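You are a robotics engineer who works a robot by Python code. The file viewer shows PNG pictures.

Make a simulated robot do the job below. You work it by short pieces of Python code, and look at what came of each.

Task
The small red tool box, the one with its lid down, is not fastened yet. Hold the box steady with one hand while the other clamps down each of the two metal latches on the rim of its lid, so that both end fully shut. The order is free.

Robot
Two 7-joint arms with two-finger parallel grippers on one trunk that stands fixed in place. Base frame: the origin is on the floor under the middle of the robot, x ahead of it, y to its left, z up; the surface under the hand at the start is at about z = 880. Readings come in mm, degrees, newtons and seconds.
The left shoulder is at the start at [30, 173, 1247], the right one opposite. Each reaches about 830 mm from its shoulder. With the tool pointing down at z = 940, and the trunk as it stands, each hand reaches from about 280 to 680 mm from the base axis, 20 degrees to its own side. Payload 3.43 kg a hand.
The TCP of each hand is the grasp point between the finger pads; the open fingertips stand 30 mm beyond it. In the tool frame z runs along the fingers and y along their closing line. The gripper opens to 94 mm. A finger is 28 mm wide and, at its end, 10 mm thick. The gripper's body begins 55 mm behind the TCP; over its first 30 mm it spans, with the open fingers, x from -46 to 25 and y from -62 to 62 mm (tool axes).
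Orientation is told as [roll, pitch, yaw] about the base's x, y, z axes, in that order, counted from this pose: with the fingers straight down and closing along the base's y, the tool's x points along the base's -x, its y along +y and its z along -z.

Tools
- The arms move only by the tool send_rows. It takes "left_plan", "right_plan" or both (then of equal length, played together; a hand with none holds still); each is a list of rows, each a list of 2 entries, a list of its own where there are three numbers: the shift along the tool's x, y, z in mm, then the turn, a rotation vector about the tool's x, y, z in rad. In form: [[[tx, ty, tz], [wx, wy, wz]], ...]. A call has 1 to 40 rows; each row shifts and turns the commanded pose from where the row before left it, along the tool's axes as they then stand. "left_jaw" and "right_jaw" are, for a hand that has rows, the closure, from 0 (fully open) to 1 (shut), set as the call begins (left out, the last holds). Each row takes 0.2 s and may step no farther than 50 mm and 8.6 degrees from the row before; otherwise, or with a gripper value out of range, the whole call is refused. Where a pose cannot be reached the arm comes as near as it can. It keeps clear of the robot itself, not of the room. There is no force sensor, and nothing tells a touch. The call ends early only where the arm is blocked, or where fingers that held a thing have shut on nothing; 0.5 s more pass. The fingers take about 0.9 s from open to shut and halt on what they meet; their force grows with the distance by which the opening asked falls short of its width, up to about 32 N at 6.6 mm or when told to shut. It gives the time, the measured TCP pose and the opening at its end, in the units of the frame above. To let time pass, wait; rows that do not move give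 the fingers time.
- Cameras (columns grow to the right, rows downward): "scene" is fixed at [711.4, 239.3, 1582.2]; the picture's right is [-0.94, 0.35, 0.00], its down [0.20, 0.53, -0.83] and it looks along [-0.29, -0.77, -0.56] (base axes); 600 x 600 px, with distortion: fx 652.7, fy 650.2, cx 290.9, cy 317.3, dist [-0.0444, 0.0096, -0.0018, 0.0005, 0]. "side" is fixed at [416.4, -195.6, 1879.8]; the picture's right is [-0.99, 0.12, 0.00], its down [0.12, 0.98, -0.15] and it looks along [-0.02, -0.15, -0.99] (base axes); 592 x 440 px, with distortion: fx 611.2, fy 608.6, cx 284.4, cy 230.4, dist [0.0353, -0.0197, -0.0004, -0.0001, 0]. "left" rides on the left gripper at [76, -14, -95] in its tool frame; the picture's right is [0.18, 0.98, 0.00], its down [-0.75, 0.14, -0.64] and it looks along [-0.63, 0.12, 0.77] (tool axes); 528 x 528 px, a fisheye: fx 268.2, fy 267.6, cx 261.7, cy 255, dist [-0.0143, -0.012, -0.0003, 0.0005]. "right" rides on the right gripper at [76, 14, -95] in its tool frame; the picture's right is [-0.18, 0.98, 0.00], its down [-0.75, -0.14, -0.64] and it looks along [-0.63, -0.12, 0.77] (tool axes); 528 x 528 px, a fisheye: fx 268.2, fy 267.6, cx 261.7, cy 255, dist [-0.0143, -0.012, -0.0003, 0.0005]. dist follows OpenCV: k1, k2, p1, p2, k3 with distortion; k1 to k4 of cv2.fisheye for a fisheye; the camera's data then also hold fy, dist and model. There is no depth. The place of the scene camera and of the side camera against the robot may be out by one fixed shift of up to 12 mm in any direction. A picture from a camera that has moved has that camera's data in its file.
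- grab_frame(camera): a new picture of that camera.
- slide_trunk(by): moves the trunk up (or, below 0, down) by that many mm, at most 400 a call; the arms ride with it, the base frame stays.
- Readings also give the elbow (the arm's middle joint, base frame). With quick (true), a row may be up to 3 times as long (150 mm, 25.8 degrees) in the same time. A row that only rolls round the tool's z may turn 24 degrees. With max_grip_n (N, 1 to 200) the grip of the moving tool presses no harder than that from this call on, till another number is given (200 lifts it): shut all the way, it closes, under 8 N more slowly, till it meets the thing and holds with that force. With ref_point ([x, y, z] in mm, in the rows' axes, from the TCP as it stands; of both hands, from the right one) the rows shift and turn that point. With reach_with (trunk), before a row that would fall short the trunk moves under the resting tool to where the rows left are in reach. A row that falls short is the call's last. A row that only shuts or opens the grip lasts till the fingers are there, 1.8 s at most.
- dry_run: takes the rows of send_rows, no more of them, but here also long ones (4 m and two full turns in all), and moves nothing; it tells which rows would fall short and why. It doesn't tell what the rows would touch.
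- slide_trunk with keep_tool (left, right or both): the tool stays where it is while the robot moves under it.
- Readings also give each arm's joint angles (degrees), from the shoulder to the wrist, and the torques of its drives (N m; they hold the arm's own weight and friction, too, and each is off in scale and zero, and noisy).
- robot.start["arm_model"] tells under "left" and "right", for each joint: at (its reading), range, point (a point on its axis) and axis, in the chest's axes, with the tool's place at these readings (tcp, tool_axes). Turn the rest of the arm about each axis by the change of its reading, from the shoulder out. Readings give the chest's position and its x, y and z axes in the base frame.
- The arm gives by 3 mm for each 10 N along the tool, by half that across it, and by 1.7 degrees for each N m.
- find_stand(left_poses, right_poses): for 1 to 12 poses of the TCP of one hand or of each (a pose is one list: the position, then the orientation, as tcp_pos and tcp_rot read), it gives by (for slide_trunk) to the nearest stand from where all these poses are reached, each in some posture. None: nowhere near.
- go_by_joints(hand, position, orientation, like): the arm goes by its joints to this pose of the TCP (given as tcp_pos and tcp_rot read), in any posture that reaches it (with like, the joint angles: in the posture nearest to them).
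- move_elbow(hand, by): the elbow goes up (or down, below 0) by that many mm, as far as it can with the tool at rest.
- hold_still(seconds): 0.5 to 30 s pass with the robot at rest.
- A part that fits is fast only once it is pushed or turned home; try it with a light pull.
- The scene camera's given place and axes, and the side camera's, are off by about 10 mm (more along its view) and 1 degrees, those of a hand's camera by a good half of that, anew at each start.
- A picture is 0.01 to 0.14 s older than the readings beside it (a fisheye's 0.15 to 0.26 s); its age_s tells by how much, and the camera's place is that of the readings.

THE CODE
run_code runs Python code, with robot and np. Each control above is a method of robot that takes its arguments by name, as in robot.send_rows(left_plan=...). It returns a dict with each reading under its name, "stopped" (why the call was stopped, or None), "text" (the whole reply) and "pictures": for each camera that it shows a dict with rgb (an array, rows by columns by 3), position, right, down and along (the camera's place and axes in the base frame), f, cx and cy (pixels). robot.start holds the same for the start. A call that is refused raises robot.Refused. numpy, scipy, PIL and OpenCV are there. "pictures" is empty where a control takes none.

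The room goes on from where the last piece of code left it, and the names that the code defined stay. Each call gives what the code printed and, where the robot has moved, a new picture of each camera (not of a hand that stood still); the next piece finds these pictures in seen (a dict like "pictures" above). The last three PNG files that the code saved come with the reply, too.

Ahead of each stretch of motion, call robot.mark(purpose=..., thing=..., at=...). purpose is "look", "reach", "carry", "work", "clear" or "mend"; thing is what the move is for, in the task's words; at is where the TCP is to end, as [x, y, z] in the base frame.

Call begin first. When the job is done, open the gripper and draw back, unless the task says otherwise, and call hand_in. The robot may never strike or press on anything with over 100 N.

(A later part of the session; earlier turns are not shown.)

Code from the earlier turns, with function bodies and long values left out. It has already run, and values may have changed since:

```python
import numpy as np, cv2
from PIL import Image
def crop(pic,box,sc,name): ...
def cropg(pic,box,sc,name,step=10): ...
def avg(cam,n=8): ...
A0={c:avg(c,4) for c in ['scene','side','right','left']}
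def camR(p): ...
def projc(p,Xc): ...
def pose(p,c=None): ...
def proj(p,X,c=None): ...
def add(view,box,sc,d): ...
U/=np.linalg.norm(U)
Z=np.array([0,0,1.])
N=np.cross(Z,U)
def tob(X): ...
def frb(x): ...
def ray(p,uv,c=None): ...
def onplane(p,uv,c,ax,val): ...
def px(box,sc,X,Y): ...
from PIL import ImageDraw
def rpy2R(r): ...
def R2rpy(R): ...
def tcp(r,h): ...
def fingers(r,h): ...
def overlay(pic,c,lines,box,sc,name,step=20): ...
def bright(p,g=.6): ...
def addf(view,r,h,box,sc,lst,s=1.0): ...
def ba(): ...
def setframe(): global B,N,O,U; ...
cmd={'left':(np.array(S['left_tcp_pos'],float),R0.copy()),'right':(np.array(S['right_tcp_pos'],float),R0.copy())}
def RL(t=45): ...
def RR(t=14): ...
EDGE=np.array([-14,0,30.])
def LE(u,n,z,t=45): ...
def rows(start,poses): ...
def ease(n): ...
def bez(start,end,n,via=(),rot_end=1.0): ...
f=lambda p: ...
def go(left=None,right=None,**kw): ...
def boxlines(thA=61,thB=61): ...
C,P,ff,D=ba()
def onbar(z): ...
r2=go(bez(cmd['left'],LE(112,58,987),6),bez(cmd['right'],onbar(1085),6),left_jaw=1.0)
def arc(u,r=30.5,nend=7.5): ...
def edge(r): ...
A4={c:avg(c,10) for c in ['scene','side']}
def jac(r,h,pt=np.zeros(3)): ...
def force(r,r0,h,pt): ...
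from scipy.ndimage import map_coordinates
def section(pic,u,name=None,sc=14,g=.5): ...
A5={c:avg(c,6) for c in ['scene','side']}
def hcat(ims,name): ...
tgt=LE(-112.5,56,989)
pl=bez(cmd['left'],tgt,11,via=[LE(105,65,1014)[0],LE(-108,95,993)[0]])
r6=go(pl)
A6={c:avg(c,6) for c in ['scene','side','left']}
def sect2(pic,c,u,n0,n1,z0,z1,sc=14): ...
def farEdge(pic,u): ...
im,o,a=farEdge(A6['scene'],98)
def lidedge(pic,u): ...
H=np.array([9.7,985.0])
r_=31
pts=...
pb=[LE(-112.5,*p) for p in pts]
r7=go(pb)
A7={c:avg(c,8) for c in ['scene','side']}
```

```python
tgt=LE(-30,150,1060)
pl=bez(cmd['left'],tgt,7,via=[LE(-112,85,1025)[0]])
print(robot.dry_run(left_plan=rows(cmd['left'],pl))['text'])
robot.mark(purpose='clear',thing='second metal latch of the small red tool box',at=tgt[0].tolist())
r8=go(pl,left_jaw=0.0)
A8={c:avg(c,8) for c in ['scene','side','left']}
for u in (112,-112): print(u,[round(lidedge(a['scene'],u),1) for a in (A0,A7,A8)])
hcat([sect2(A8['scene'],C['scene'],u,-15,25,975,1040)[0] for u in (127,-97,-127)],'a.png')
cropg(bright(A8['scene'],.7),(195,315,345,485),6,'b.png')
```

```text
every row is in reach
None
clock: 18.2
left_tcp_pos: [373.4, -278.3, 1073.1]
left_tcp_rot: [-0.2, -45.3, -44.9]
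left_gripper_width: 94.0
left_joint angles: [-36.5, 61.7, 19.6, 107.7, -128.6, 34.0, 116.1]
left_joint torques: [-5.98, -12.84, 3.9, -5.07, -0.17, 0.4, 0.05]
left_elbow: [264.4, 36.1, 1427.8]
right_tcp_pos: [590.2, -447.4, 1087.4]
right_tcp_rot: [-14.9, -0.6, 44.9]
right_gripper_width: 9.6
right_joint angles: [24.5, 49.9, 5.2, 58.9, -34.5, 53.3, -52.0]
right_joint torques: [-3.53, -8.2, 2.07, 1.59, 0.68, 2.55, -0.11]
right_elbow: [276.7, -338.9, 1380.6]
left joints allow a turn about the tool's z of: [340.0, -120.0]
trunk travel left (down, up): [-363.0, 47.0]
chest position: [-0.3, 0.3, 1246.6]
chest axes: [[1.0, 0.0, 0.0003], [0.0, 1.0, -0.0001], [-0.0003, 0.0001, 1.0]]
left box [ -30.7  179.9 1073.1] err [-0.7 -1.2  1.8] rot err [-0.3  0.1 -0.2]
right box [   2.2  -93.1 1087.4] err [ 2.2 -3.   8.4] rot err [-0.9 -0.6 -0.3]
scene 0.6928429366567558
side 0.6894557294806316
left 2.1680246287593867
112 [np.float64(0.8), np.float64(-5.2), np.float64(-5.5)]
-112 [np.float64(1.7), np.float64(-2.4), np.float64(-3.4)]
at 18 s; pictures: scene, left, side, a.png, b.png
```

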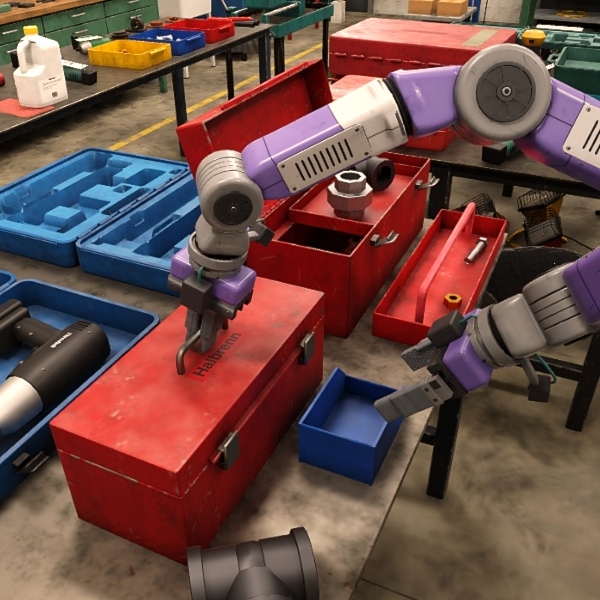

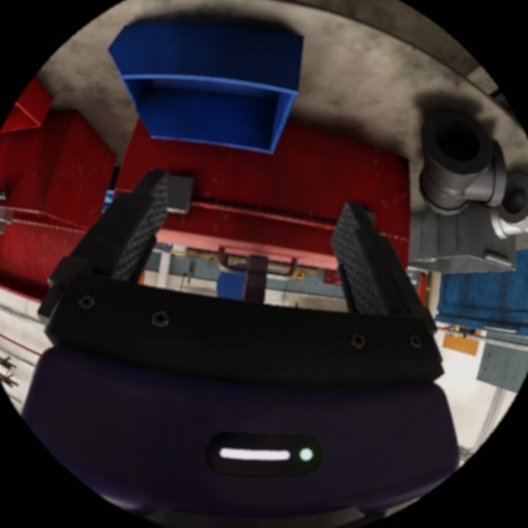

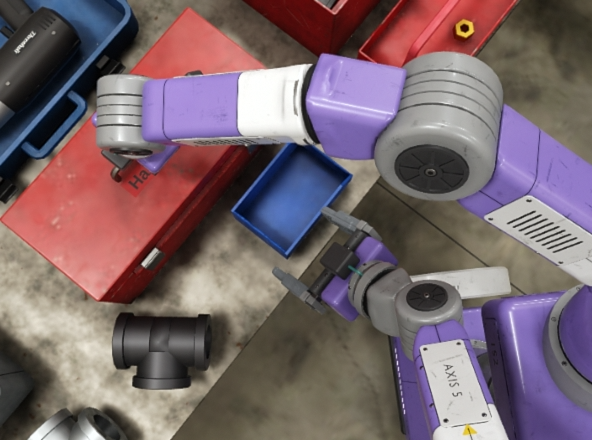

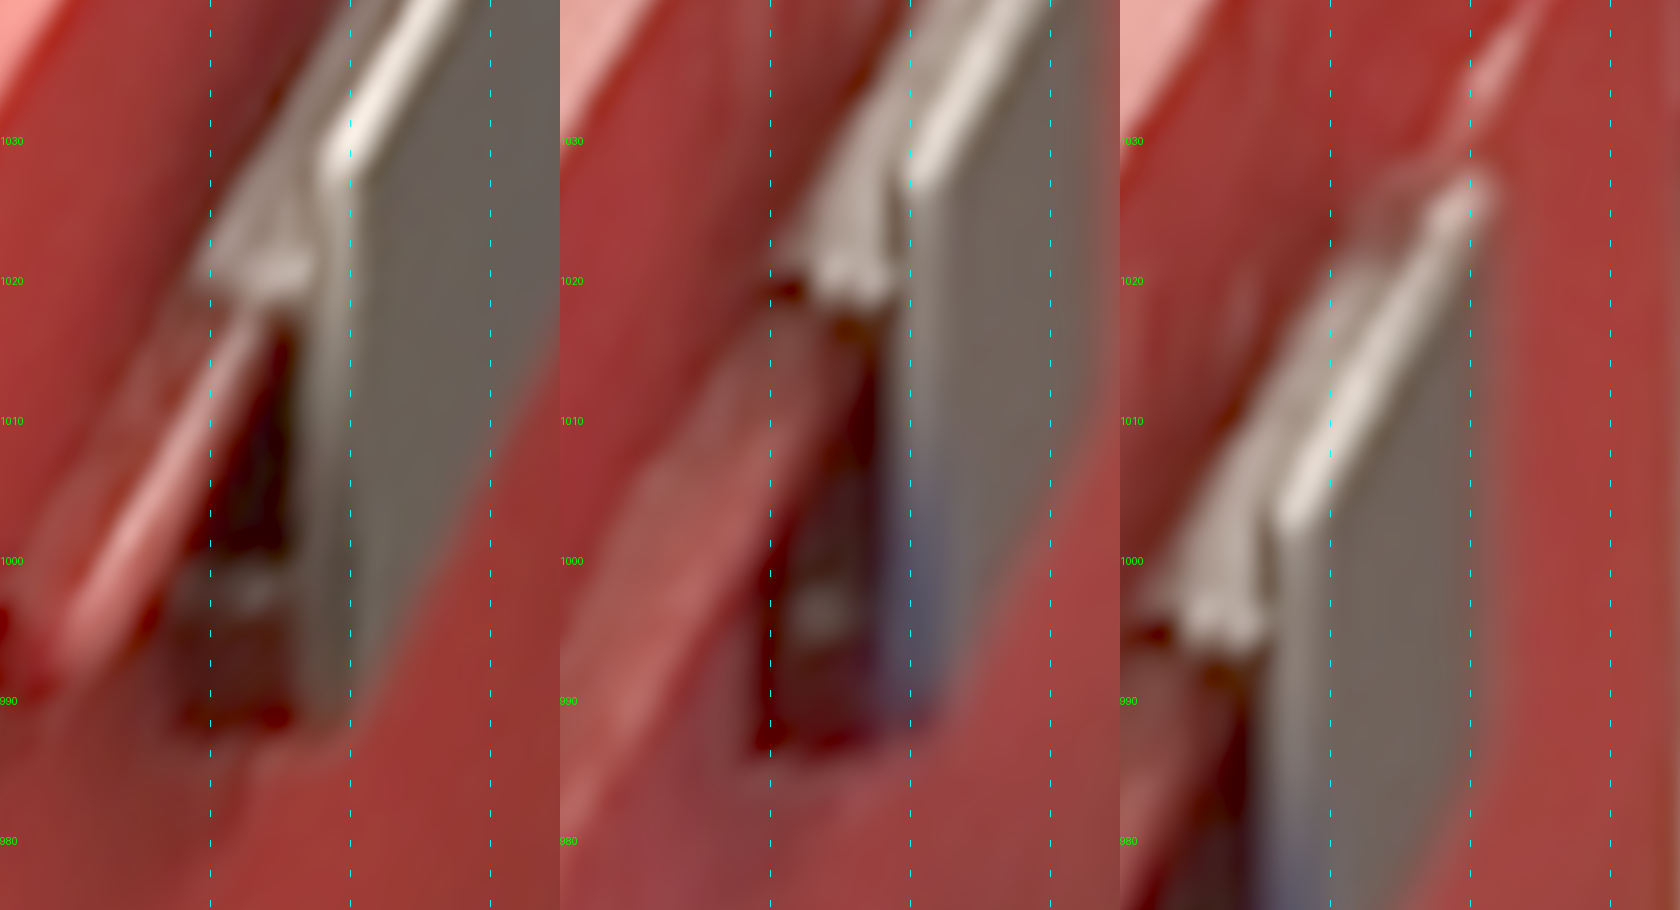

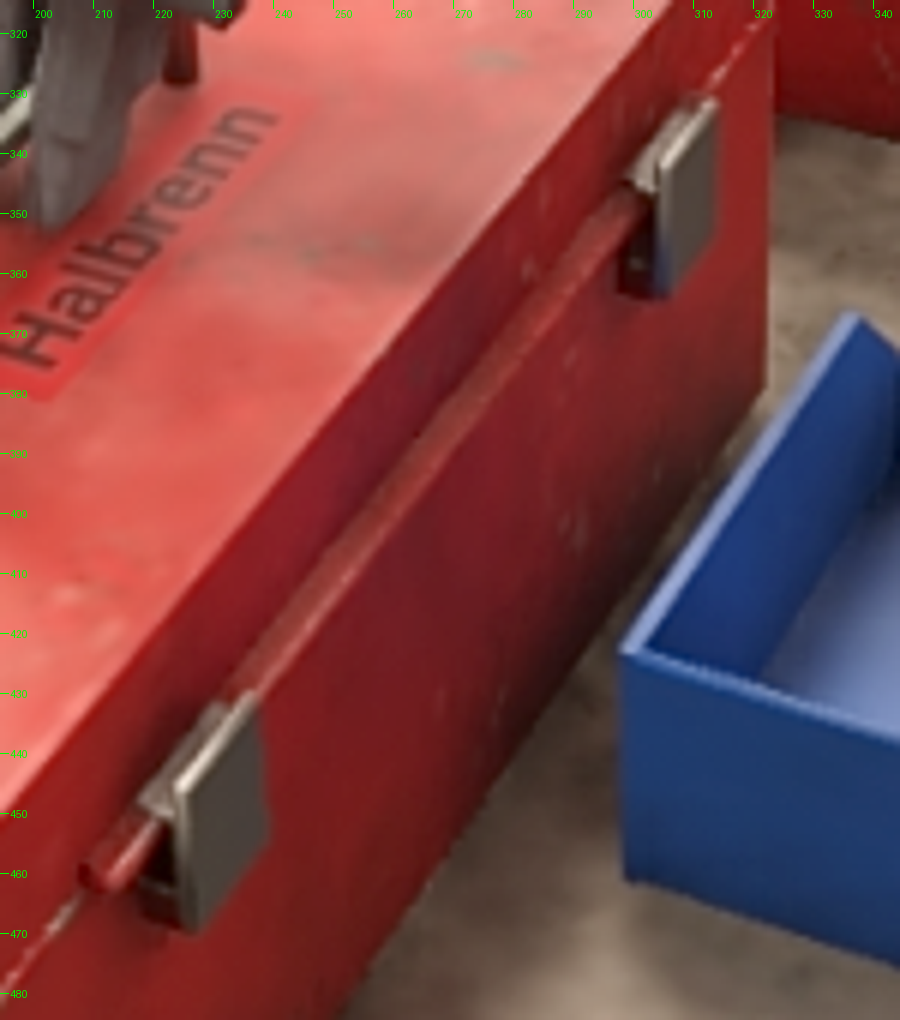

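```python
p0,Rr=cmd['right']; p1=p0+9.5*Z-4*N+1*U
p2=p1-115*Rr[:,2]+15*N
robot.mark(purpose='clear',thing='handle of the small red tool box',at=p2.tolist())
r9=go(right=bez(cmd['right'],(p1,Rr),2),right_jaw=0.7)
assert r9['right_gripper_width']>18
r10=go(right=bez(cmd['right'],(p2,Rr),6,via=[p1-70*Rr[:,2]]),right_jaw=0.0)
A9={c:avg(c,8) for c in ['scene','side']}
for u in (112,-112): print(u,[round(lidedge(a['scene'],u),1) for a in (A0,A8,A9)])
hcat([sect2(A9['scene'],C['scene'],u,-15,25,975,1040,11)[0] for u in (127,97,-97,-127)],'a.png')
cropg(bright(A9['scene'],.7),(195,315,345,485),6,'b.png')
Image.fromarray(np.clip(np.abs(A9['scene']['rgb'].astype(int)-A0['scene']['rgb'])*3,0,255).astype(np.uint8)).save('c.png')
```

```text
None
clock: 19.2
left_tcp_pos: [373.7, -278.6, 1073.3]
left_tcp_rot: [-0.1, -45.3, -45.1]
left_gripper_width: 94.0
left_joint angles: [-36.6, 61.6, 19.6, 107.6, -128.4, 33.9, 116.0]
left_joint torques: [-5.2, -12.88, 4.13, -4.77, -0.24, 0.51, 0.08]
left_elbow: [263.7, 37.0, 1428.7]
right_tcp_pos: [590.3, -447.2, 1089.4]
right_tcp_rot: [-14.0, -0.1, 45.4]
right_gripper_width: 27.4
right_joint angles: [24.5, 50.6, 5.6, 57.2, -34.1, 55.2, -53.3]
right_joint torques: [-4.2, -16.66, 3.05, -3.75, -0.12, -0.11, 0.06]
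right_elbow: [278.7, -337.2, 1376.6]
right joints allow a turn about the tool's z of: [260.0, -130.0]
trunk travel left (down, up): [-363.0, 47.0]
chest position: [-0.2, 0.1, 1246.5]
chest axes: [[1.0, 0.0, 0.0001], [0.0, 1.0, 0.0], [-0.0001, 0.0, 1.0]]
left box [ -30.7  179.4 1073.3] err [-0.7 -1.7  2. ] rot err [-0.3  0.1 -0.4]
right box [   2.4  -93.  1089.4] err [1.4 1.  0.9] rot err [ 0.  -0.1  0.2]
None
clock: 20.8
left_tcp_pos: [373.9, -278.5, 1073.0]
left_tcp_rot: [-0.2, -45.2, -45.0]
left_gripper_width: 94.0
left_joint angles: [-36.6, 61.7, 19.6, 107.6, -128.4, 34.0, 116.0]
left_joint torques: [-5.29, -13.2, 4.17, -4.64, -0.23, 0.49, 0.09]
left_elbow: [263.7, 37.0, 1428.7]
right_tcp_pos: [561.0, -419.6, 1201.4]
right_tcp_rot: [-14.1, -0.2, 45.5]
right_gripper_width: 93.9
right_joint angles: [19.8, 36.0, 6.1, 65.6, -32.9, 63.1, -51.4]
right_joint torques: [-3.79, -15.45, 3.38, -3.72, -0.04, -0.11, 0.08]
right_elbow: [238.7, -320.1, 1448.5]
right joints allow a turn about the tool's z of: [260.0, -130.0]
trunk travel left (down, up): [-363.0, 47.0]
chest position: [0.1, 0.1, 1246.5]
chest axes: [[1.0, 0.0, -0.0001], [0.0, 1.0, 0.0], [0.0001, 0.0, 1.0]]
left box [ -30.4  179.4 1073. ] err [-0.4 -1.7  1.7] rot err [-0.2  0.1 -0.3]
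right box [   1.4  -52.8 1201.4] err [ 0.4 -1.5  1.3] rot err [-0.1 -0.2  0.3]
scene 0.6929606111418118
side 0.6873764778329381
112 [np.float64(0.8), np.float64(-5.5), np.float64(-5.5)]
-112 [np.float64(1.7), np.float64(-3.4), np.float64(-3.4)]
at 21 s; pictures: scene, right, side, a.png, b.png, c.png
```

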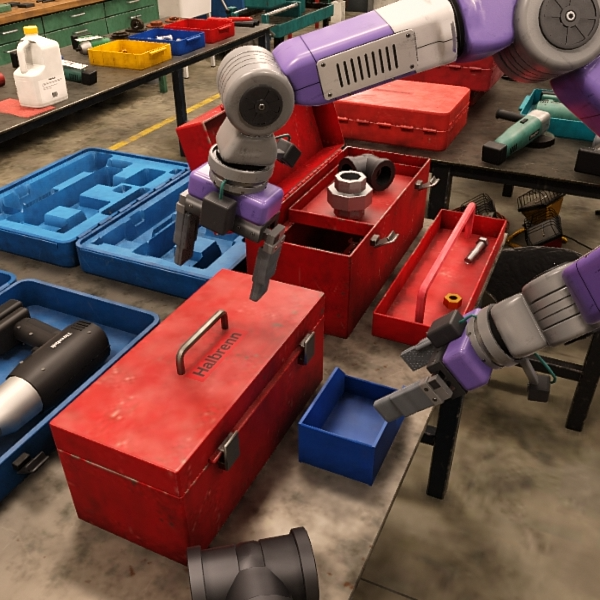

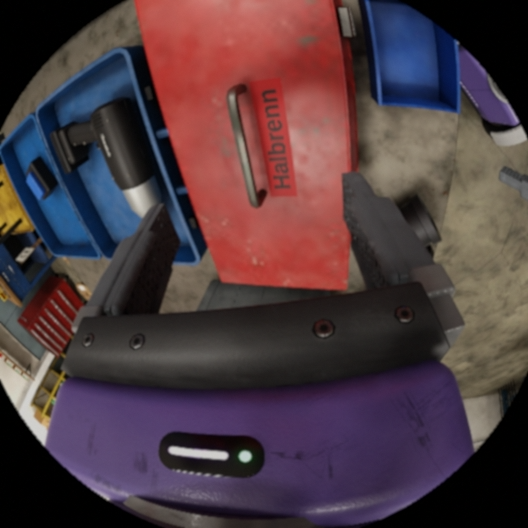

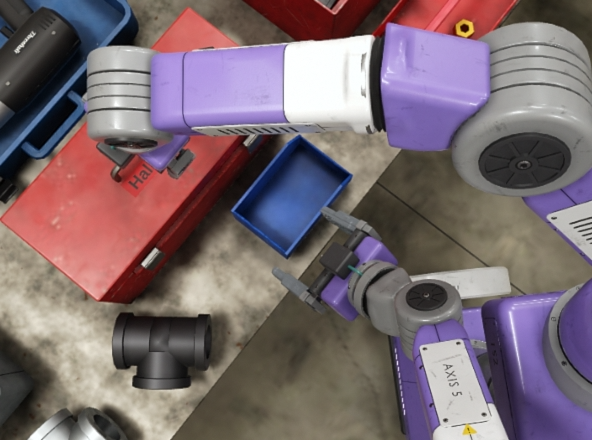

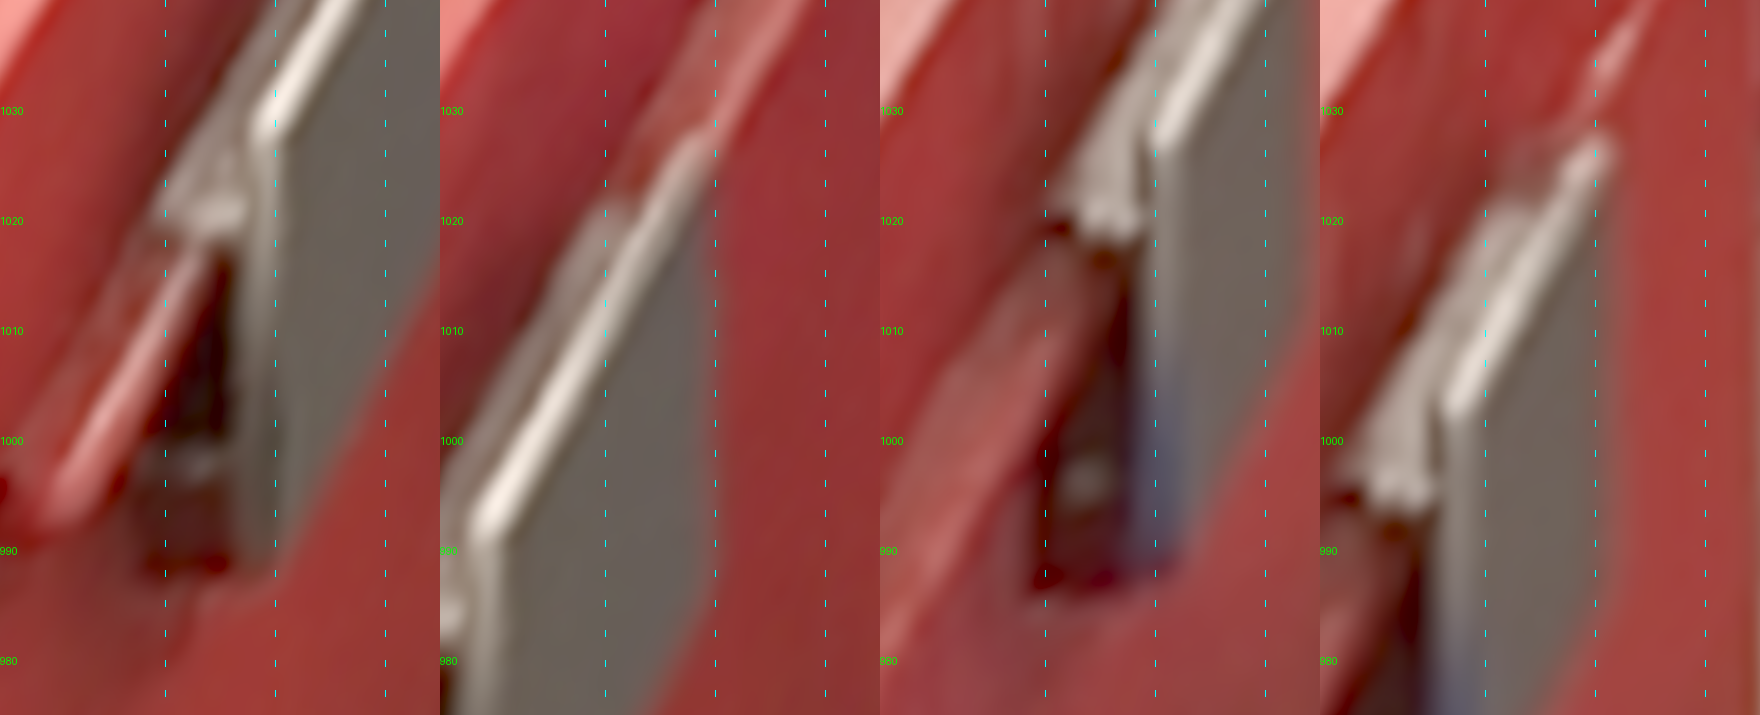

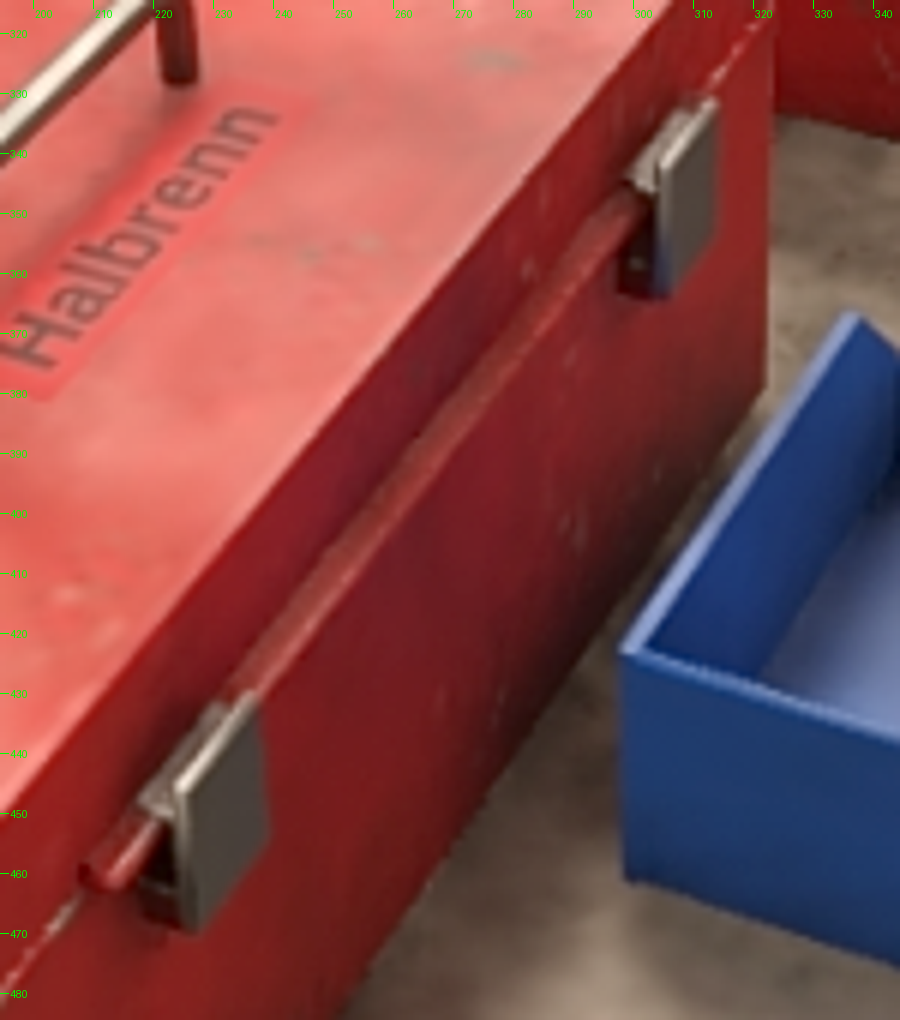

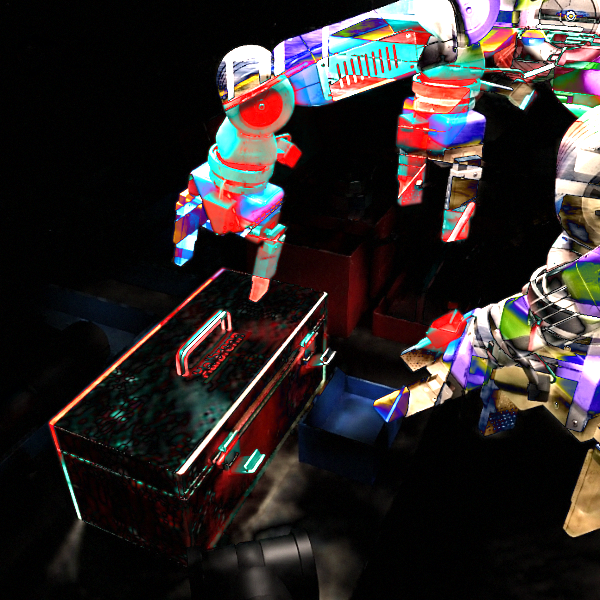

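Request:
hand_in()

```text
Handed in.
```

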